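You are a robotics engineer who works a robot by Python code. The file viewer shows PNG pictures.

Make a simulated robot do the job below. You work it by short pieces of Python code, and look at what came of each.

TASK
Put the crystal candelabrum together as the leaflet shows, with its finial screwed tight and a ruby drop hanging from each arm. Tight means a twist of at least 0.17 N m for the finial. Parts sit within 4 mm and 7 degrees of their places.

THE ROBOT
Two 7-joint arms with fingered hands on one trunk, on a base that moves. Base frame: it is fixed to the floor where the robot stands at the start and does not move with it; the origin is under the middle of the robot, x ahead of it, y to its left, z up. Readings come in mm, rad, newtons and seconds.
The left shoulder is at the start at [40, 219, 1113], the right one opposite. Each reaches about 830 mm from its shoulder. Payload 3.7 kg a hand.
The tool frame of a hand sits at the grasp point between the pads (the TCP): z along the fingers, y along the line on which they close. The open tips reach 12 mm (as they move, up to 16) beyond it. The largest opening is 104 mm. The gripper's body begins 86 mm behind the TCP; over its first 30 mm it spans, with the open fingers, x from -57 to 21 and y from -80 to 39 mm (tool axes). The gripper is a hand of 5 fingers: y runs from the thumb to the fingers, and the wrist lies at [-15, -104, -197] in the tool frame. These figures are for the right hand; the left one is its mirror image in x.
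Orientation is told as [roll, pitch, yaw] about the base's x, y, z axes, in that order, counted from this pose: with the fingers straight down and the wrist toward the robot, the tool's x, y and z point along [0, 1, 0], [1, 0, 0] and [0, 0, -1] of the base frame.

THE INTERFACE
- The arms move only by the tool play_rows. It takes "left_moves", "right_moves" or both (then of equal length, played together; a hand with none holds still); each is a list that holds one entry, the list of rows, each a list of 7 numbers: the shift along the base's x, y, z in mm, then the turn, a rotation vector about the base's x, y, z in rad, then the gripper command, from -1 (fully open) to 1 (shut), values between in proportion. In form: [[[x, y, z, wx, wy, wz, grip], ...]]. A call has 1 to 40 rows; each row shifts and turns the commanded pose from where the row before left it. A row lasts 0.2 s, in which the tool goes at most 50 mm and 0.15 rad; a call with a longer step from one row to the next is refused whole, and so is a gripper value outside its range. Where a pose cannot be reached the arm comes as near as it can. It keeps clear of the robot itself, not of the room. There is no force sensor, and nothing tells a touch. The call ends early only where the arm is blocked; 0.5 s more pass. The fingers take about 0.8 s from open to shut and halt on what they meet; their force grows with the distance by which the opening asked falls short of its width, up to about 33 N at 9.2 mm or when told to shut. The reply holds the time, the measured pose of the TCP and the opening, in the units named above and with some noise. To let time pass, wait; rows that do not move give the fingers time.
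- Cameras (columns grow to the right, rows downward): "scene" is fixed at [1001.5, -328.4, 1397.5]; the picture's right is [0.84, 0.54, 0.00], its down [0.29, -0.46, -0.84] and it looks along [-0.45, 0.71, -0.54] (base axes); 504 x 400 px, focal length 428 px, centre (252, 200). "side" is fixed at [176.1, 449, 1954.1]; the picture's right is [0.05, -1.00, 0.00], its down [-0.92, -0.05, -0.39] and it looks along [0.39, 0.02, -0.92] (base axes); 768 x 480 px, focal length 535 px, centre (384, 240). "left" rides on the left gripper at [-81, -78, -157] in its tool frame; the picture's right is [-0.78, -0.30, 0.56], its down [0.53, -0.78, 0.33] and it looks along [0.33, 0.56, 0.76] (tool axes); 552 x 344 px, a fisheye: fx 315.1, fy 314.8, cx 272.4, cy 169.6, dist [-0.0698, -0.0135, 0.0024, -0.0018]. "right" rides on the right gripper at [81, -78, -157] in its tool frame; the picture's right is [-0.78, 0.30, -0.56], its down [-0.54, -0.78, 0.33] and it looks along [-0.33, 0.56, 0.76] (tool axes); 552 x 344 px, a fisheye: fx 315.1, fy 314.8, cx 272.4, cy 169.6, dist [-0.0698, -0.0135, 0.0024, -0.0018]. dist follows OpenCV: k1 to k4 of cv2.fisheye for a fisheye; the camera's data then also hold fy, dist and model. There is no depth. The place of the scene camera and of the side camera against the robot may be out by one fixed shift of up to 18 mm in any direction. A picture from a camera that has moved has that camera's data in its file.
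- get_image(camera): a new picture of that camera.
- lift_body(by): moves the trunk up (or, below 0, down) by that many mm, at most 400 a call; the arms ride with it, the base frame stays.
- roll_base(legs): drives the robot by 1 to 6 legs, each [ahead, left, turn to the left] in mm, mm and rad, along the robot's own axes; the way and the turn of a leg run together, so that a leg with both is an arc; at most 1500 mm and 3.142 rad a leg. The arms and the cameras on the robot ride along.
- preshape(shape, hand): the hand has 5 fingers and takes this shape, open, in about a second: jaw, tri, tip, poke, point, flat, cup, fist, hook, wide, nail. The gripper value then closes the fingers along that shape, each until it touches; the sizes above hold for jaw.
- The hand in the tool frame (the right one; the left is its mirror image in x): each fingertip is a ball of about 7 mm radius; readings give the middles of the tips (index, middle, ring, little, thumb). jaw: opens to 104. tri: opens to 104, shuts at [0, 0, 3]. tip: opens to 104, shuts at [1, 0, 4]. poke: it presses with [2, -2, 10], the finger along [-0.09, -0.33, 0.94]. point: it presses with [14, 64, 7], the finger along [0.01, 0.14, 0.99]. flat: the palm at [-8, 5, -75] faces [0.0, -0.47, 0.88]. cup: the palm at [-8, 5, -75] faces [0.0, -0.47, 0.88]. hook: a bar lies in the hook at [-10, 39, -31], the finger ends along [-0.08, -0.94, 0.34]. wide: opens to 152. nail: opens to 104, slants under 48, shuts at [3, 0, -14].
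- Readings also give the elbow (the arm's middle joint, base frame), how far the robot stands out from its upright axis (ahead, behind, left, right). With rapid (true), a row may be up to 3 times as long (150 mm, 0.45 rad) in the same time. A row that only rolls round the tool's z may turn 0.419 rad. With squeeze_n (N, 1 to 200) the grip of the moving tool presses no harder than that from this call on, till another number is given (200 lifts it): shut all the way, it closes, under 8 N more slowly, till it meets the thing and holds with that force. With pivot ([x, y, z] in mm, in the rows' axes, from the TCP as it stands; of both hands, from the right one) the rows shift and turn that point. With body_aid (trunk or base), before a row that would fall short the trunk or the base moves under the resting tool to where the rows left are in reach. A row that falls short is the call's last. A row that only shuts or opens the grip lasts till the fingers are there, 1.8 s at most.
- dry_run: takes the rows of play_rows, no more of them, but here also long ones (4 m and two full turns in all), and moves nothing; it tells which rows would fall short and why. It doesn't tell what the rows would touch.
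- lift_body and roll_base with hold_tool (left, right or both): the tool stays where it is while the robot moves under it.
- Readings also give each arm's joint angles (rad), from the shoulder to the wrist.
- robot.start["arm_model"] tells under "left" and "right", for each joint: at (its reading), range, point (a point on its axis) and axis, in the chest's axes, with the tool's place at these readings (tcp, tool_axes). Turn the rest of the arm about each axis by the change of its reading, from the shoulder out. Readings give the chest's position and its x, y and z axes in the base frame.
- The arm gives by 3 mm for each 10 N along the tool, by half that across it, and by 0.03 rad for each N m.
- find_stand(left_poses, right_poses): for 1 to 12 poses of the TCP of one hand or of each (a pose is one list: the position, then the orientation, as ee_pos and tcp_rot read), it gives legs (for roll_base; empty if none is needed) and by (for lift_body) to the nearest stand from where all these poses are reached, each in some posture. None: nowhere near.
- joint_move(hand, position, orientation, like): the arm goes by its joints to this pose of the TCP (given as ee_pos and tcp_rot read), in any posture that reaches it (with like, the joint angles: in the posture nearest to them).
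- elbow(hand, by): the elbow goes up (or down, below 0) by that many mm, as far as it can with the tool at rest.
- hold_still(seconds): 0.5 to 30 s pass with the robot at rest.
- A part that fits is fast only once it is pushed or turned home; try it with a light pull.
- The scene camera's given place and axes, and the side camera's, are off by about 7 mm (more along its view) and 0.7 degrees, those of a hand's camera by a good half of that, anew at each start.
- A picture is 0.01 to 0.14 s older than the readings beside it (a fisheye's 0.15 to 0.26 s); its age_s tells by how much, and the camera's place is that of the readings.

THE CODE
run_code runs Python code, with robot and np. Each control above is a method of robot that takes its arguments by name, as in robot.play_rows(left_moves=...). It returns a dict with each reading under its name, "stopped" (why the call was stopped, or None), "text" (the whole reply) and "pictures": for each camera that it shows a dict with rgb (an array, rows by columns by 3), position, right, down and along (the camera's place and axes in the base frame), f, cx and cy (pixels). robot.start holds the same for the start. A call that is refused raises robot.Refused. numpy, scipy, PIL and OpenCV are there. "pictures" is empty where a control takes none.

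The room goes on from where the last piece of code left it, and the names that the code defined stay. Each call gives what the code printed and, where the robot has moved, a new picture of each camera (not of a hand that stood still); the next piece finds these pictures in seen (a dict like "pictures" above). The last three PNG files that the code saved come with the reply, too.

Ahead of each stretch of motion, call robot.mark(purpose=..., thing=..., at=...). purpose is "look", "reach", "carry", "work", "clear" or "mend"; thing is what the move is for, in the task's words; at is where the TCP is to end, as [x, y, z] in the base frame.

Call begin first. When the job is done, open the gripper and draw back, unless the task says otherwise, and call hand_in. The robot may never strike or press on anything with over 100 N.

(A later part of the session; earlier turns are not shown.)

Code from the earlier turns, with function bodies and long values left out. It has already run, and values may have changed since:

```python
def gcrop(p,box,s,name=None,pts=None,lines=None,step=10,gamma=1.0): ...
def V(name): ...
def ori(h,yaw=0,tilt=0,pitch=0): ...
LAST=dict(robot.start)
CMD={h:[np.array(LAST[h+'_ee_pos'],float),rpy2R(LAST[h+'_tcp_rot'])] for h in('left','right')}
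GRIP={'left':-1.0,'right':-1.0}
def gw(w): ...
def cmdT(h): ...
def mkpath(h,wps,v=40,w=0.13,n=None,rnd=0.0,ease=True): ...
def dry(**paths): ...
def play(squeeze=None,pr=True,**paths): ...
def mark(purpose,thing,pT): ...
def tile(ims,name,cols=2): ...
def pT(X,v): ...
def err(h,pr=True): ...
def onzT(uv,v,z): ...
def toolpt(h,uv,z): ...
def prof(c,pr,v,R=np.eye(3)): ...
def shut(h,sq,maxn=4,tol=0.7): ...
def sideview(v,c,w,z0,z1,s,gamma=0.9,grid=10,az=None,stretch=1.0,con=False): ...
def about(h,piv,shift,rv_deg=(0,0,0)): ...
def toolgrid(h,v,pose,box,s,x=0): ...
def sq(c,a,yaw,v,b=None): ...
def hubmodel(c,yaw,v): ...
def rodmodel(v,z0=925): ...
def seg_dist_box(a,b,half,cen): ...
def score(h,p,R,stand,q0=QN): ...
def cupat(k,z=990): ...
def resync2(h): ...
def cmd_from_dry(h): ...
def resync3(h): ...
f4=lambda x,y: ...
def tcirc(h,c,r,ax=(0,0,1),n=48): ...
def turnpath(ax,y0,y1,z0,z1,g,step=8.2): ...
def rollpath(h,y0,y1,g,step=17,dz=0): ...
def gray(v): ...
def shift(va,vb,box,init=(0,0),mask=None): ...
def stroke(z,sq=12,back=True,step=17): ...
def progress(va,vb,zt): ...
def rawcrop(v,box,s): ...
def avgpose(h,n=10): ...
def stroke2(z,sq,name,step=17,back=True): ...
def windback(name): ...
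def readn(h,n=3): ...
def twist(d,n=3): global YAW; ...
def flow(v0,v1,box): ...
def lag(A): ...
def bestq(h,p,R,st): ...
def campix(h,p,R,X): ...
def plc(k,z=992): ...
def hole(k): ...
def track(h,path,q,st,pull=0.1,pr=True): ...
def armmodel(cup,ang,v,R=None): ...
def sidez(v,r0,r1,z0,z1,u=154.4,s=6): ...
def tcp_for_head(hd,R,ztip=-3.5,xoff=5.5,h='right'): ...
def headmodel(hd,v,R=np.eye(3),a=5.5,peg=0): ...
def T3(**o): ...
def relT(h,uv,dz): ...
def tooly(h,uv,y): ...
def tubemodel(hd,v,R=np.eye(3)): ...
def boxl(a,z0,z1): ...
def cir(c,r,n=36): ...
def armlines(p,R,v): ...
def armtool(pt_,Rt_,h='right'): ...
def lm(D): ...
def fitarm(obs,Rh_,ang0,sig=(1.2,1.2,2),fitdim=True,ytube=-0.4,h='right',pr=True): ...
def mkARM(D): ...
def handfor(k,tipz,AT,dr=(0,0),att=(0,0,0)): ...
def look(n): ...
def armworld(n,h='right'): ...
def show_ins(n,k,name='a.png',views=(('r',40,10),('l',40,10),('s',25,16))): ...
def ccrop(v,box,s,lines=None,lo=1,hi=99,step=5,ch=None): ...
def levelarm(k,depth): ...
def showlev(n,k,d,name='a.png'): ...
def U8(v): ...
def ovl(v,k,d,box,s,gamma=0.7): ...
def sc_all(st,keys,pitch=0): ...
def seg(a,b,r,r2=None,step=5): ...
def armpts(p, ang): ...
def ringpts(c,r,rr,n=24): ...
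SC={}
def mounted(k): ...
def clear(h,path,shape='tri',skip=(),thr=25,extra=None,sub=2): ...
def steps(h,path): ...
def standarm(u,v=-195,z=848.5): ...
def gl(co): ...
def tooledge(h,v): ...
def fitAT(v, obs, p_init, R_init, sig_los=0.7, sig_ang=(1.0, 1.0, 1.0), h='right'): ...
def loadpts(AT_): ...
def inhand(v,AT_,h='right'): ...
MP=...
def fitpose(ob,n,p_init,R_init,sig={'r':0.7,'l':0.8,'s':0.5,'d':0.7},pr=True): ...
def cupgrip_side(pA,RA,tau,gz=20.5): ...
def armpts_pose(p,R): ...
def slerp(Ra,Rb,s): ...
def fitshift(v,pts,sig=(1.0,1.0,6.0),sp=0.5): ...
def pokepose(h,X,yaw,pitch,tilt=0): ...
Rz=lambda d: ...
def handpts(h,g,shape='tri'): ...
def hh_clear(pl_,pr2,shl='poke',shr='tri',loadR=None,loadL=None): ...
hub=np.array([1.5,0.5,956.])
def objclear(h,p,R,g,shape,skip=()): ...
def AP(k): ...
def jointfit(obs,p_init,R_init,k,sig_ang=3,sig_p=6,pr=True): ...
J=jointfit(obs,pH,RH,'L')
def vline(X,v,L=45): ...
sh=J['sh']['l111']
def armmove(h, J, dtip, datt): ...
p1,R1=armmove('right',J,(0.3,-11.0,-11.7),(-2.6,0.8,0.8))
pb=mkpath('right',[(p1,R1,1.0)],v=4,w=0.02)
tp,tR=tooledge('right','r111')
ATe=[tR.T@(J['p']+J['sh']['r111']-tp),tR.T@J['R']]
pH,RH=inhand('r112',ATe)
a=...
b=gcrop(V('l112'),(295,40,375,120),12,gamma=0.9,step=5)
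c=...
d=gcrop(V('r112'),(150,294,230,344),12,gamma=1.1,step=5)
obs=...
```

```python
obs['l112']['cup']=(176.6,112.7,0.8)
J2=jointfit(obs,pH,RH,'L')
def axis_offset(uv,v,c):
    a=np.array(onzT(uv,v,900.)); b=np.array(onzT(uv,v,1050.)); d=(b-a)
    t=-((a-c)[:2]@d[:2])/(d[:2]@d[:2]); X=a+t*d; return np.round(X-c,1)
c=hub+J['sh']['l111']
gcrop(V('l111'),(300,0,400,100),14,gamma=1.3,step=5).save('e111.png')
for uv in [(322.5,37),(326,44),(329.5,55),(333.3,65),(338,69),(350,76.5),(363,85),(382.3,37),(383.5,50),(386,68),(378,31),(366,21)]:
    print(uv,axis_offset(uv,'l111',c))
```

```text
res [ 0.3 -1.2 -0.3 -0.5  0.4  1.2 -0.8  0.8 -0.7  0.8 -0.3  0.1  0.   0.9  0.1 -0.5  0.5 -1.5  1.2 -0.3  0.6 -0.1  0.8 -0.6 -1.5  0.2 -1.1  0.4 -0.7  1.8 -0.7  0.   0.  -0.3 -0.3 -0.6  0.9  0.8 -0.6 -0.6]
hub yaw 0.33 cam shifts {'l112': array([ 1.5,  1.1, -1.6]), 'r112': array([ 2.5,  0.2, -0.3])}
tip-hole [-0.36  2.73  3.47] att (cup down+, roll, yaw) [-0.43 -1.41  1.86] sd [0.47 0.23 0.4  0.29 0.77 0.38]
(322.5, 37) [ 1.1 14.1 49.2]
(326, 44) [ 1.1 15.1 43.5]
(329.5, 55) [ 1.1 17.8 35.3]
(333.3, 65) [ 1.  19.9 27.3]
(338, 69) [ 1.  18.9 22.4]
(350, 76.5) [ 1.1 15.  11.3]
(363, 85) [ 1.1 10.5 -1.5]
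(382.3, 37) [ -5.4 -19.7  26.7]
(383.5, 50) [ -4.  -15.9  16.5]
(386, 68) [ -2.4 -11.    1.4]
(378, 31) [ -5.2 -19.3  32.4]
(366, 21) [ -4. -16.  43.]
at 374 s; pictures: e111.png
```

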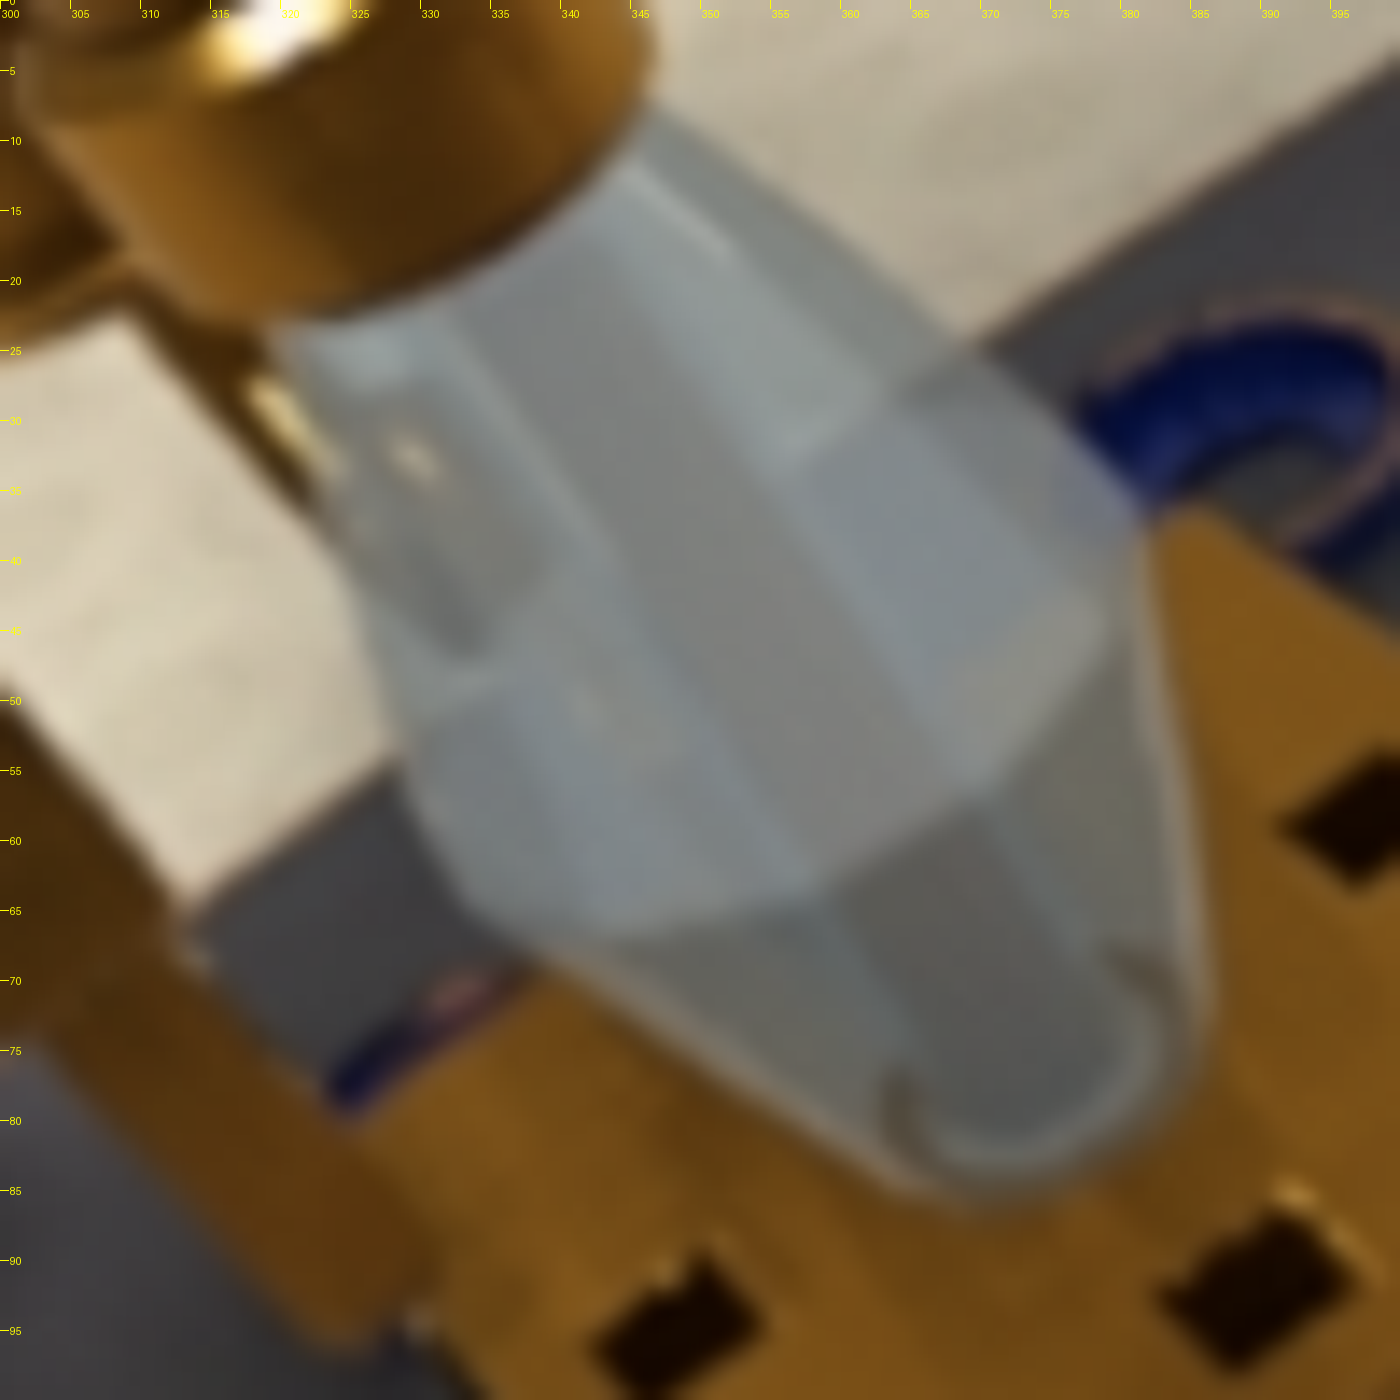

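```python
J2['n']=112
p1,R1=armmove('right',J2,(0.0,-1.6,0.0),(4.8,0.5,0.0))
print(p1,cmdT('right')[0])
pb=mkpath('right',[(p1,R1,1.0)],v=3,w=0.025)
mark('carry','arm',p1)
play(right=pb)
look(113); err('right')
def show_L(n,J,AT_):
    pH,RH=inhand('r%d'%n,AT_); sl=[v for k,v in J['sh'].items() if k[0]=='l'][0]; sr=[v for k,v in J['sh'].items() if k[0]=='r'][0]
    l='l%d'%n; r='r%d'%n
    a=gcrop(V(l),(295,40,375,120),11,gamma=0.9,step=5,lines=armlines(pH-sr+sl,RH,l)+hubmodel(hub+sl,0.4,l))
    b=gcrop(V(l),(295,40,375,120),11,gamma=0.9,step=5)
    c=gcrop(V(l),(150,85,230,135),11,gamma=0.9,step=5,lines=armlines(pH-sr+sl,RH,l))
    d=gcrop(V(r),(150,294,230,344),11,gamma=1.1,step=5)
    tile([a,b,c,d],'a%d.png'%n,2)
    print({k:np.round(pT(pH-sr+sl+RH@AP(k),l),1) for k in ('t-+','t--','t+-','t++','b+-','b++','p+-','p++','cup')})
    return pH,RH
tp,tR=tooledge('right','r112'); ATf=[tR.T@(J2['p']+J2['sh']['r112']-tp),tR.T@J2['R']]
pH,RH=show_L(113,J2,ATf)
print(flow('l112','l113',(375,78,410,105)),flow('r112','r113',(262,195,302,232)),flow('r112','r113',(205,295,240,335)))
```

```text
[  -3.93  115.2  1018.18] [  -3.35  111.55 1025.51]
t=375.8 right T [  -3.53  116.   1018.  ] d [ 0.4   0.79 -0.18] drot [-0.02  0.19 -0.02] w 18.4 q [ 1.53  0.24 -1.37  1.18  2.2  -1.58 -0.65] elb [ -78. -178. 1140.] chest 1155.7
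right cam-based TCP [  -2.56  115.55 1016.7 ] err [ 1.38  0.34 -1.47] [0.11 0.22 0.04]
{'t-+': array([317.3,  50.6]), 't--': array([305.4,  61.2]), 't+-': array([310.5,  67. ]), 't++': array([323.,  56.]), 'b+-': array([324.2,  81.4]), 'b++': array([336.3,  70.8]), 'p+-': array([345.7, 101.3]), 'p++': array([353.7,  94.4]), 'cup': array([182.6, 126.9])}
(array([-0.91,  0.67], dtype=float32), 0.991) (array([-0.05,  0.85], dtype=float32), 0.952) (array([-0.67, -0.05], dtype=float32), 0.813)
at 376 s; pictures: scene, right, side, a113.png
```

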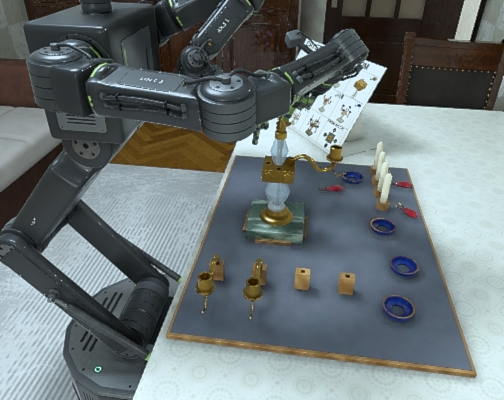

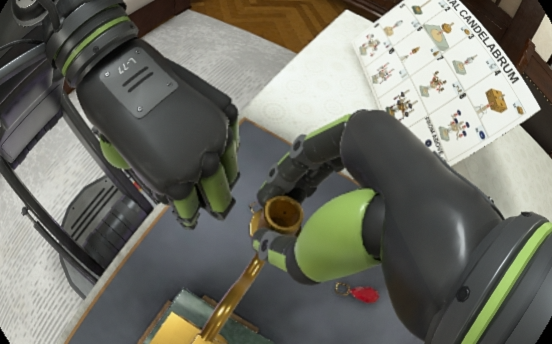

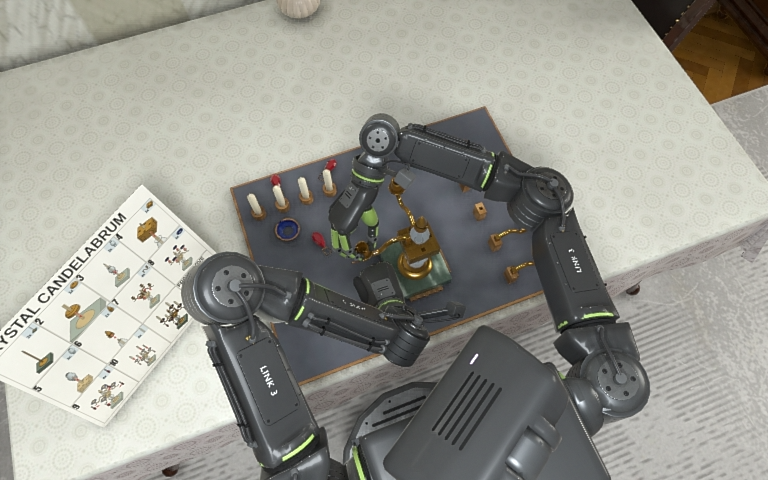

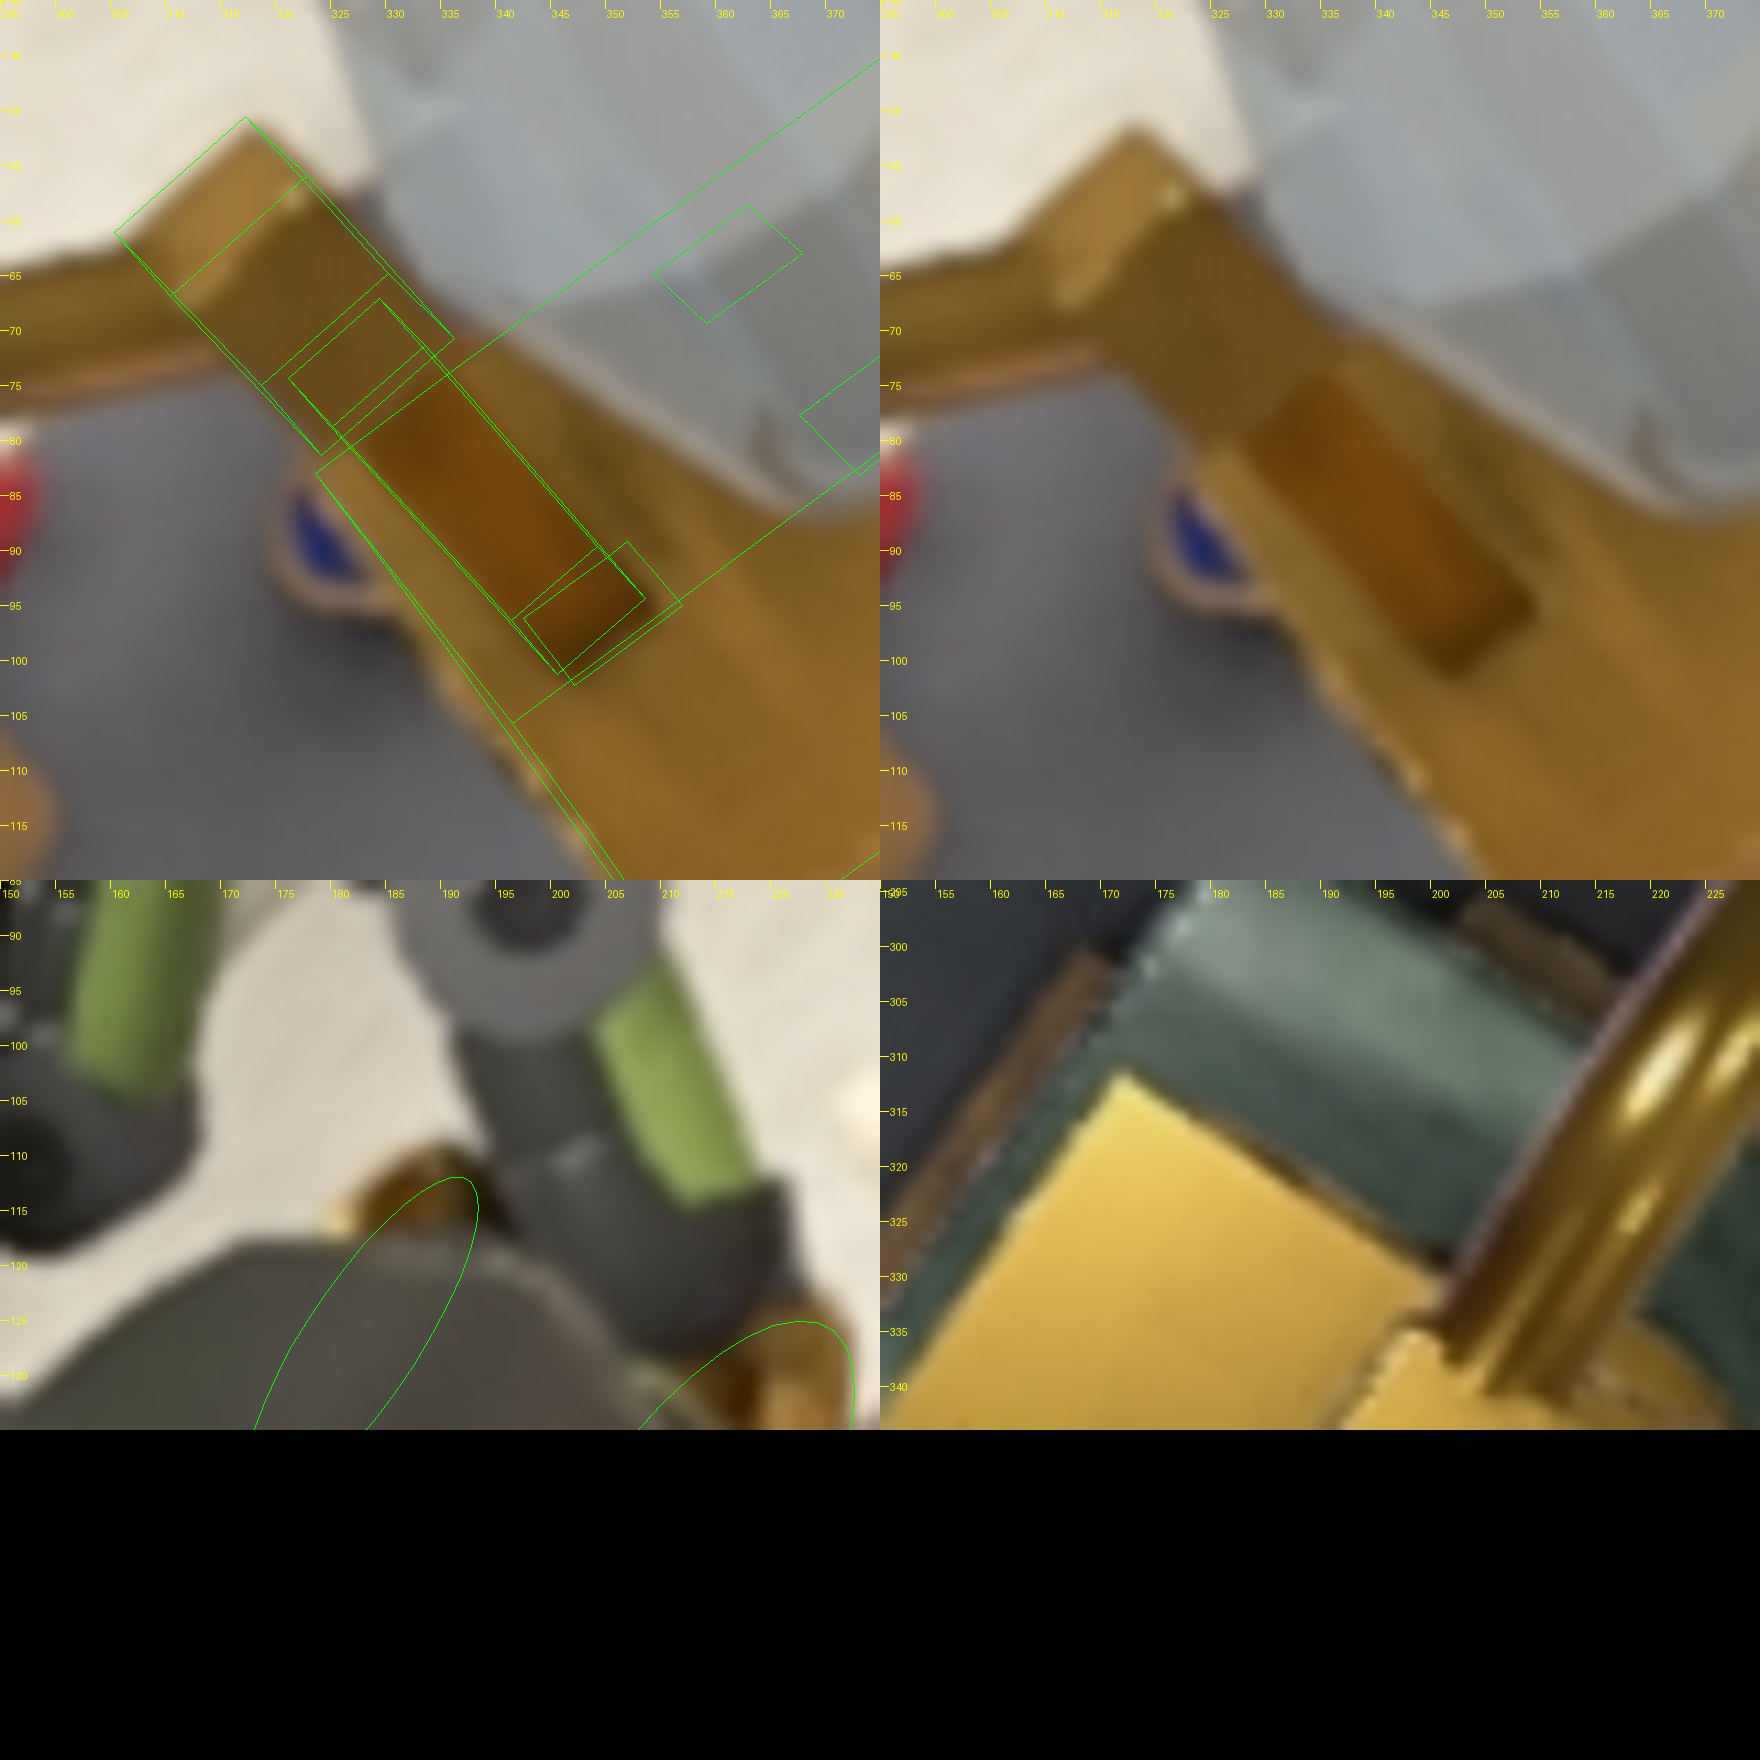

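```python
obs={'l113':{'hN':(390,93,0.4),'hR':(398.1,59,0.4),'hL':(348.5,96.2,0.4),'cNL':(357.3,129.3,1),'cFL':(323.4,82.3,1),'bNL':(374.6,154.8,1),
 't-+':(318.3,50.3),'t--':(306,61.7),'t+-':(311.3,68),'t++':(323.7,56.5),'b+-':(324.5,81.8),'p+-':(347,101.7),'p++':(354.7,95),'cup':(180.5,124,1)},
 'r113':{'cNL':(171.8,310.7,0.5),'t+-':(198.2,333.3),'cup':(283.5,212.5),'fl':(275.6,230.3,1)}}
J3=jointfit(obs,pH,RH,'L'); J3['n']=113
```

```text
res [ 0.2 -0.6  0.7  0.3  0.1 -0.9 -0.7  1.2 -1.   0.9  0.   0.5  0.1  0.8  0.3 -0.9 -0.1 -1.4  0.5 -0.3  0.6 -0.  -1.7  0.6 -0.9  0.4  1.4  1.5  0.1  0.1 -0.6 -0.2  0.6  0.7 -0.4 -1. ]
hub yaw 0.51 cam shifts {'l113': array([ 0.2,  1.9, -0.1]), 'r113': array([ 1.7,  1.1, -0.1])}
tip-hole [-0.59  0.49  0.59] att (cup down+, roll, yaw) [ 3.42 -0.82  0.9 ] sd [0.51 0.24 0.42 0.34 0.79 0.36]
at 376 s; pictures: none, as the robot has not moved
```

```python
p0_,Rn=cmdT('right')
mark('work','arm into the hub',p0_+np.array([0.4,-0.8,-10]))
pb=[(p0_+np.array(d),Rn,1.0) for d in [(0.4,-0.2,-1),(0.4,-0.35,-3),(0.4,-0.5,-5.5),(0.4,-0.65,-8),(0.4,-0.8,-10)]]
play(right=pb)
look(114); err('right')
tp,tR=tooledge('right','r113'); ATg=[tR.T@(J3['p']+J3['sh']['r113']-tp),tR.T@J3['R']]
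pH,RH=show_L(114,J3,ATg)
print(flow('l113','l114',(375,78,410,105)),flow('r113','r114',(262,195,302,232)),flow('r113','r114',(205,295,240,335)))
```

```text
t=377.2 right T [  -3.62  114.61 1008.4 ] d [-0.09  0.2   0.22] drot [-0.02  0.19 -0.02] w 18.1 q [ 1.51  0.24 -1.37  1.18  2.18 -1.57 -0.66] elb [ -76. -181. 1134.] chest 1155.8
right cam-based TCP [  -2.8   114.76 1009.51] err [0.74 0.36 1.33] [0.12 0.18 0.03]
{'t-+': array([325.7,  57.2]), 't--': array([313.7,  67.4]), 't+-': array([319. ,  73.6]), 't++': array([331.5,  63. ]), 'b+-': array([332. ,  87.9]), 'b++': array([344.1,  77.7]), 'p+-': array([352.1, 107.5]), 'p++': array([360.1, 100.8]), 'cup': array([190.8, 130.3])}
(array([ 0.2 , -0.38], dtype=float32), 0.914) (array([ 0.25, -0.28], dtype=float32), 0.965) (array([-0.2 , -0.24], dtype=float32), 0.98)
at 377 s; pictures: scene, right, side, a114.png
```

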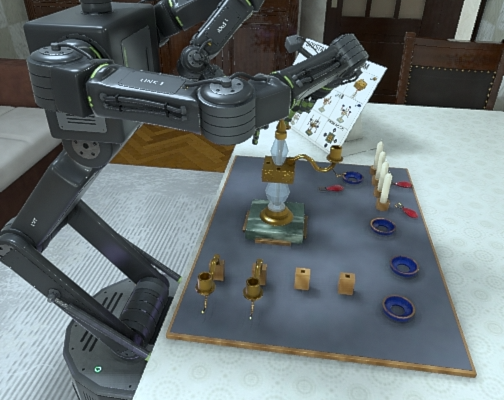

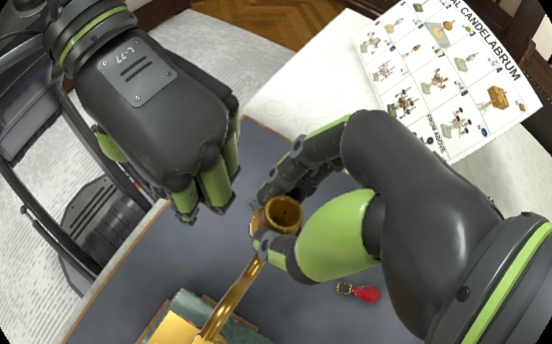

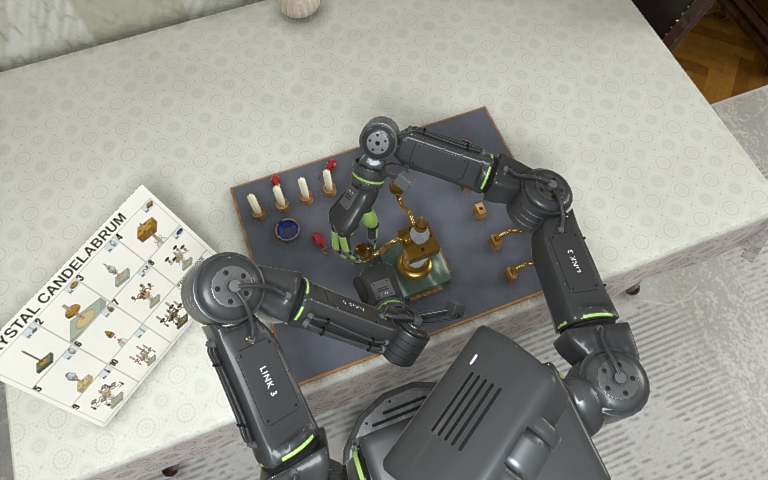

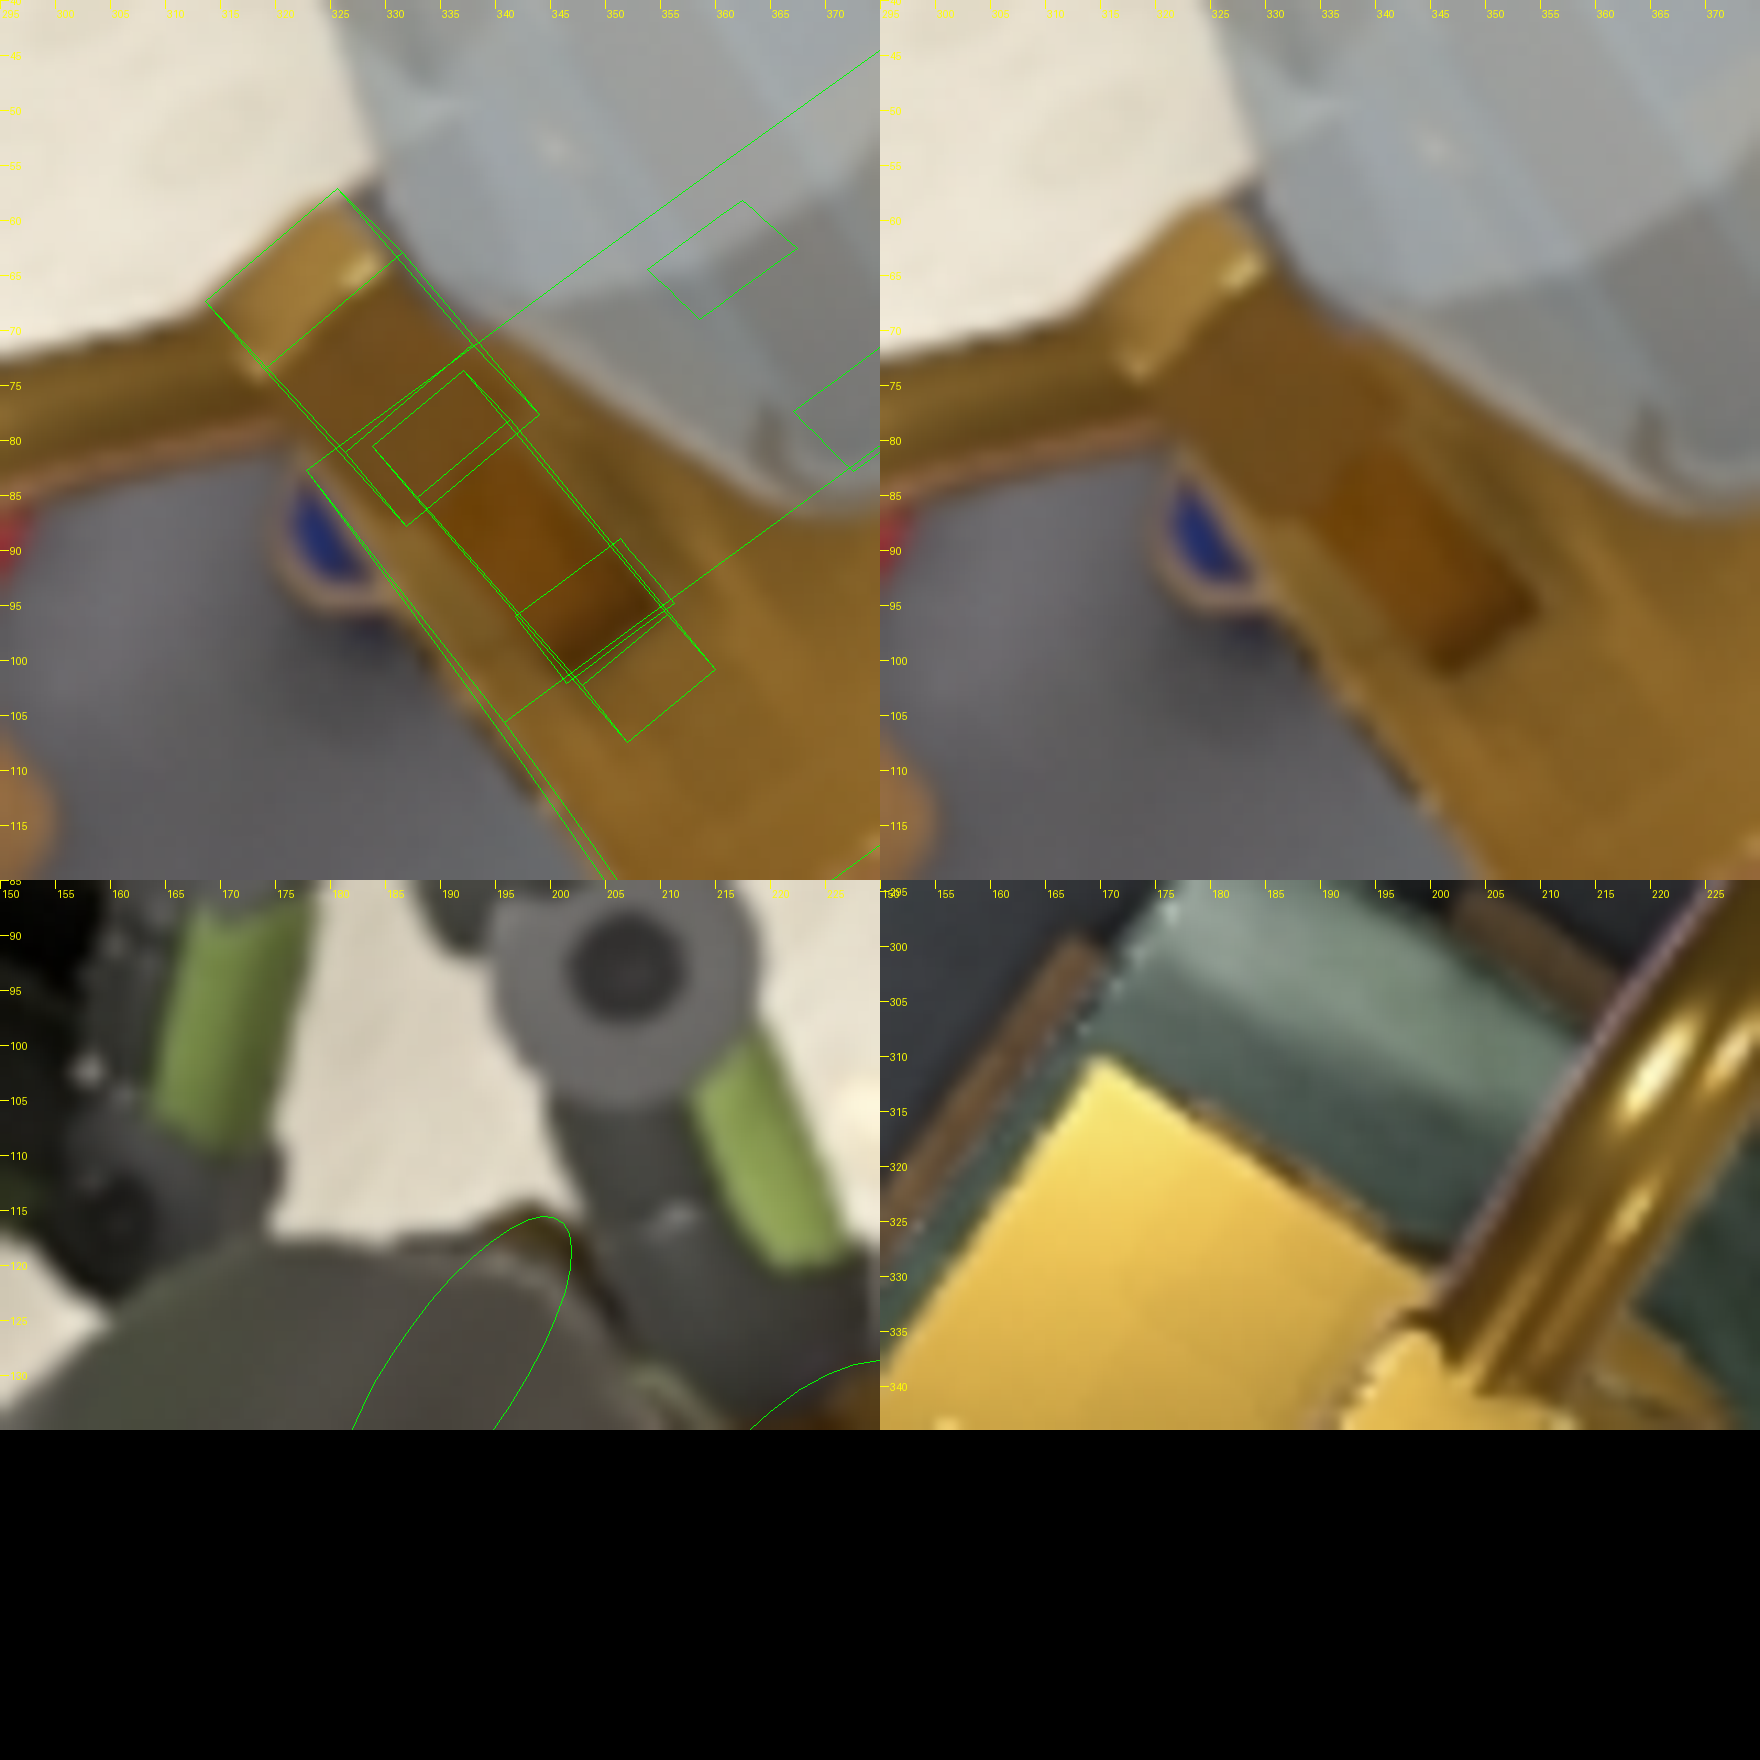

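```python
p0_,Rn=cmdT('right')
mouth=J3['hole']+J3['sh']['r113']
def stepin(h,mouth,Rl,dz,dpitch,n,dr=0.0):
    o=[]
    for s in np.linspace(0,1,n+1)[1:]:
        p,R=about(h,mouth,s*(np.array([0,0,-dz])-dr*Rl[:,1]),Rl@np.array([dpitch*s,0,0]))[:2]; o.append((p,R,1.0))
    return o
pb=stepin('right',mouth,J3['Rl'],7,-1.5,4,dr=-0.3)
print([np.round(p-p0_,1) for p,R,g in pb])
mark('work','arm into the hub',pb[-1][0])
play(right=pb)
look(115); err('right')
pH,RH=show_L(115,J3,ATg)
print(flow('l114','l115',(375,78,410,105)),flow('r114','r115',(262,195,302,232)),flow('r114','r115',(205,295,240,335)))
```

```text
[array([ 0. , -0.4, -1.2]), array([ 0. , -0.8, -2.3]), array([ 0. , -1.3, -3.5]), array([ 0. , -1.7, -4.7])]
t=378.3 right T [  -2.36  115.68 1007.5 ] d [1.16 2.97 4.02] drot [ 0.21  0.11 -0.07] w 18.9 q [ 1.5   0.25 -1.36  1.19  2.19 -1.56 -0.68] elb [ -78. -182. 1128.] chest 1157.9
right cam-based TCP [  -3.09  113.57 1006.52] err [0.43 0.86 3.04] [0.17 0.02 0.02]
{'t-+': array([330.2,  62.2]), 't--': array([318.1,  72. ]), 't+-': array([323.5,  78.5]), 't++': array([336.2,  68.3]), 'b+-': array([335.6,  92.8]), 'b++': array([347.8,  83. ]), 'p+-': array([354.4, 112.4]), 'p++': array([362.4, 106. ]), 'cup': array([194.5, 131.4])}
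(array([ 0.04, -0.19], dtype=float32), 0.977) (array([ 1.06, -1.87], dtype=float32), 0.91) (array([-0.51,  0.1 ], dtype=float32), 0.894)
at 378 s; pictures: scene, side, a115.png
```

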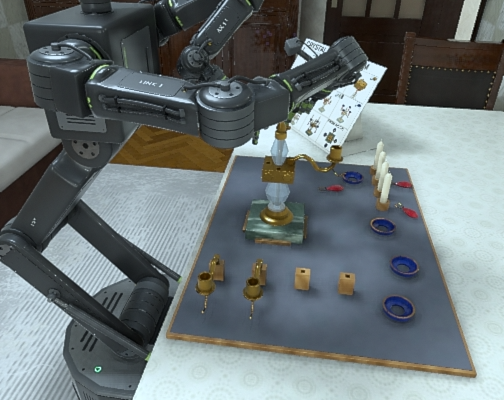

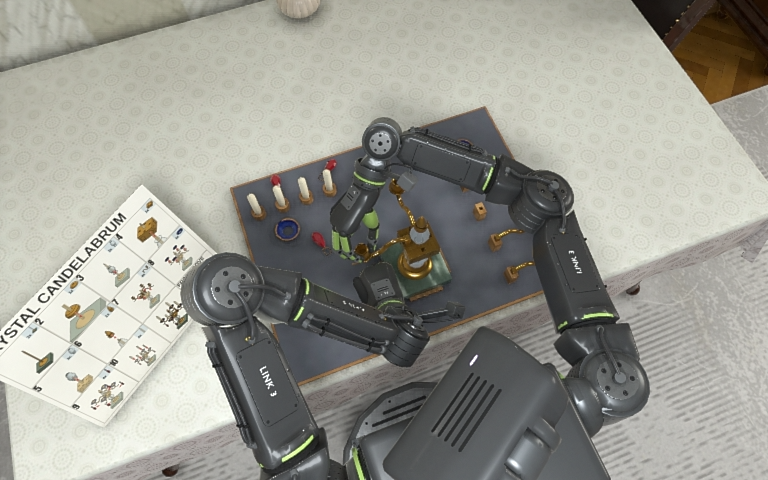

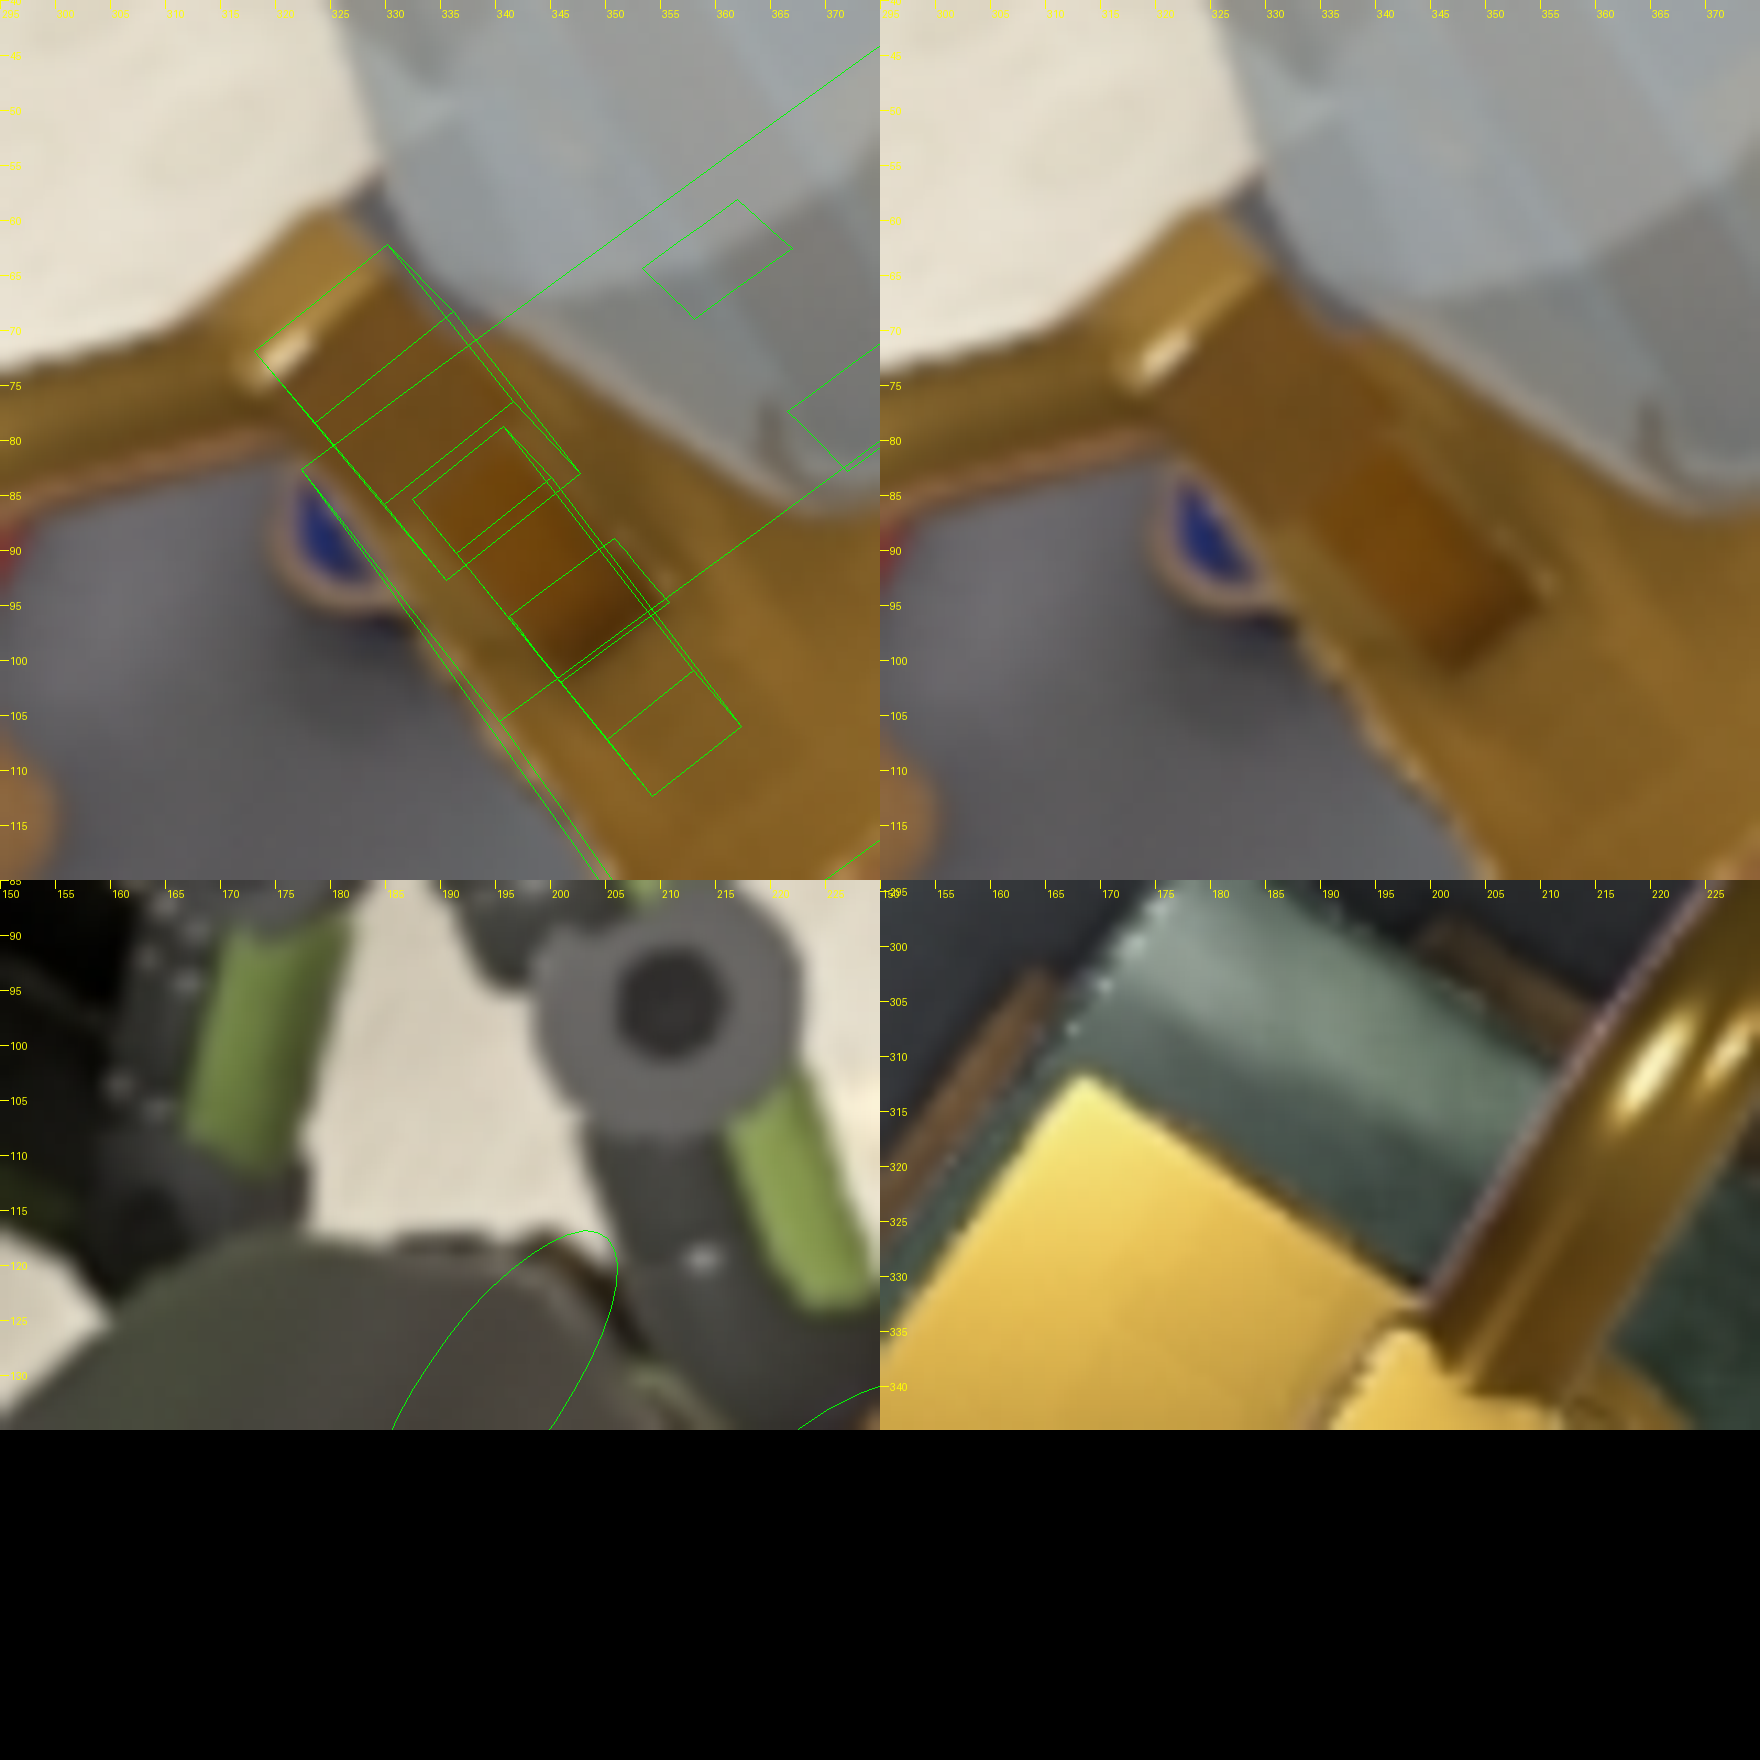

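```python
p0_,Rn=cmdT('right')
SC['armL']=armpts_pose(pH+np.array([0,0,5]),RH)
g=gw(46)
up=-Rn[:,2]
rel=[(p0_+np.array([0,0.5,2.5]),Rn,gw(26)),(p0_+np.array([0,1,3]),Rn,gw(40)),(p0_+np.array([0,1,3])+3*up,Rn,g)]
pre2=np.array([-13,-288,905.]); R2g=ori('right',40,0,0)
wr=[(p0_+np.array([0,1,3])+38*up,Rn,g),(np.array([22,90,1085.]),ori('right',92,-18),g),(np.array([18,0,1100.]),ori('right',72,-12),g),(np.array([5,-150,1060.]),ori('right',50,-4),g),(np.array([-13,-280,945.]),R2g,g),(pre2,R2g,g)]
CMD_save=dict(CMD); G_save=dict(GRIP)
pb=mkpath('right',wr,v=32,w=0.12,rnd=0.7)
pb=rel+[(p,R,g) for p,R,_ in pb if p[2]>rel[-1][0][2]+1 or p[1]<50]
tipL=np.array([-1.8,7.3,6.1])
def pokeat(X,yaw,pitch,h='left'):
    R=ori(h,yaw,0,pitch); t=tipL*np.array([1 if h=='left' else -1,1,1]); return X-R@t,R
Xc=np.array([2.2,2.1+30,1004.])
pp_,Rp=pokeat(Xc,-20,19)
pa0=mkpath('left',[(np.array([-50,70,1000.]),ori('left',-10,0,17),-1),(pp_+np.array([-10,3,8]),Rp,-1),(pp_,Rp,-1)],v=16,rnd=0.7)
hold=(cmdT('left')[0],cmdT('left')[1],-1)
k0=len(pb)-len(pa0); pa=[hold]*k0+pa0
print(len(pb),k0,steps('right',pb),steps('left',pa))
clear('right',pb[3:],thr=30); clear('left',pa,'poke',thr=30)
print(hh_clear(pa,pb)); print(dry(left=pa,right=pb)[:500])
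print(campix('left',pp_,Rp,np.array([2,27,988.])))
```

```text
28 18 (31.2, 0.117) (15.0, 0.054)
right 25 rows; close: {'finial': (24.0, 'index', 14), 'armL': (3.7, 'middle', 1), 'arm2': (22.7, 'middle', 25)}
left 28 rows; close: {'finial': (9.6, 'index', 28), 'crystal': (9.7, 'index', 28), 'armL': (6.4, 'index', 28)}
(22.2, 'folded', 'index', 1)
every row is in reach
left fingertips at the last pose, as now bent (base frame): [[601.0, 437.0, 1004.0], [581.0, 447.0, 1050.0], [574.0, 462.0, 1057.0], [569.0, 474.0, 1063.0], [585.0, 432.0, 1045.0]]
right fingertips at the last pose, as now bent (base frame): [[728.0, 160.0, 901.0], [745.0, 156.0, 901.0], [749.0, 127.0, 969.0], [759.0, 120.0, 974.0], [724.0, 132.0, 902.0]]
(array([298., 225.]), array([-150.,    3., 1131.]))
at 378 s; pictures: scene, side
```

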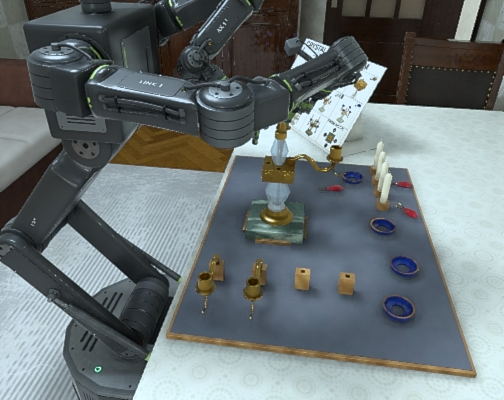

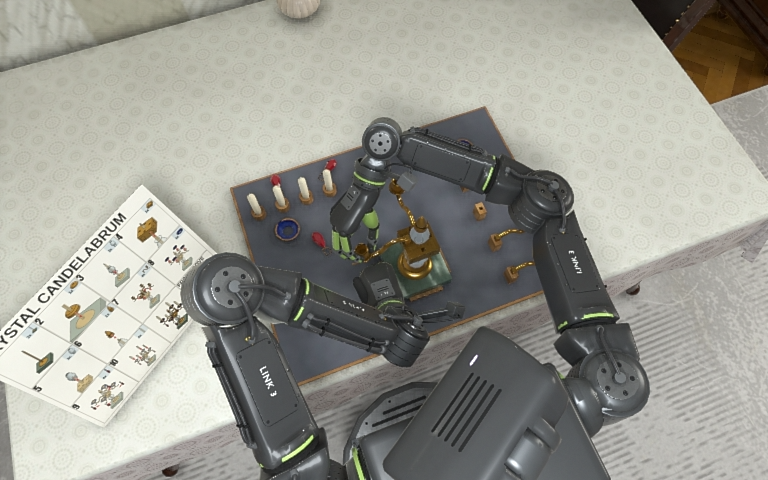

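```python
mark('clear','arm',pb[9][0])
play(right=pb[:10])
mark('reach','arm',pre2)
play(left=pa[10:],right=pb[10:])
look(116); err('left'); err('right'); print(LAST['left_fingertips'][0])
pH2,RH2=J3['p']+np.array([0,-0.5,-8.3]),J3['R']
a=gcrop(V('l116'),(250,160,400,290),10,gamma=0.9,step=5,lines=armlines(pH2+J3['sh']['l113'],RH2,'l116')+hubmodel(hub+J3['sh']['l113'],0.4,'l116')); a.save('a116.png')
```

```text
t=381.9 right T [  18.28   99.74 1070.9 ] d [-0.87  1.61 -0.91] drot [ 0.04 -0.01  0.28] w 44.6 q [ 1.67  0.49 -1.33  1.65  1.91 -1.25 -0.53] elb [-101. -255. 1183.] chest 1157.0
t=386.5 left T [  -4.12   35.21 1006.6 ] d [ 1.42 -1.62 -0.79] drot [0.01 0.03 0.1 ] w 0.0 q [ 2.08  0.19 -2.01  2.2   0.74 -1.21  1.99] elb [-109.  358. 1298.] chest 1159.4
t=386.5 right T [ -13.25 -288.14  902.6 ] d [-0.25 -0.14 -2.4 ] drot [-0.07  0.17  0.03] w 44.6 q [ 1.33  1.55 -1.51  1.87  1.81 -0.81 -0.51] elb [-363. -439. 1148.] chest 1159.4
left cam-based TCP [  -5.35   36.79 1005.19] err [ 0.19 -0.04 -2.21] [ 0.04 -0.1   0.01]
right cam-based TCP [ -13.18 -288.03  902.98] err [-0.18 -0.03 -2.02] [-0.17  0.23  0.09]
[-2.0, -0.1, 3.3]
at 387 s; pictures: scene, right, left, side, a116.png
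```

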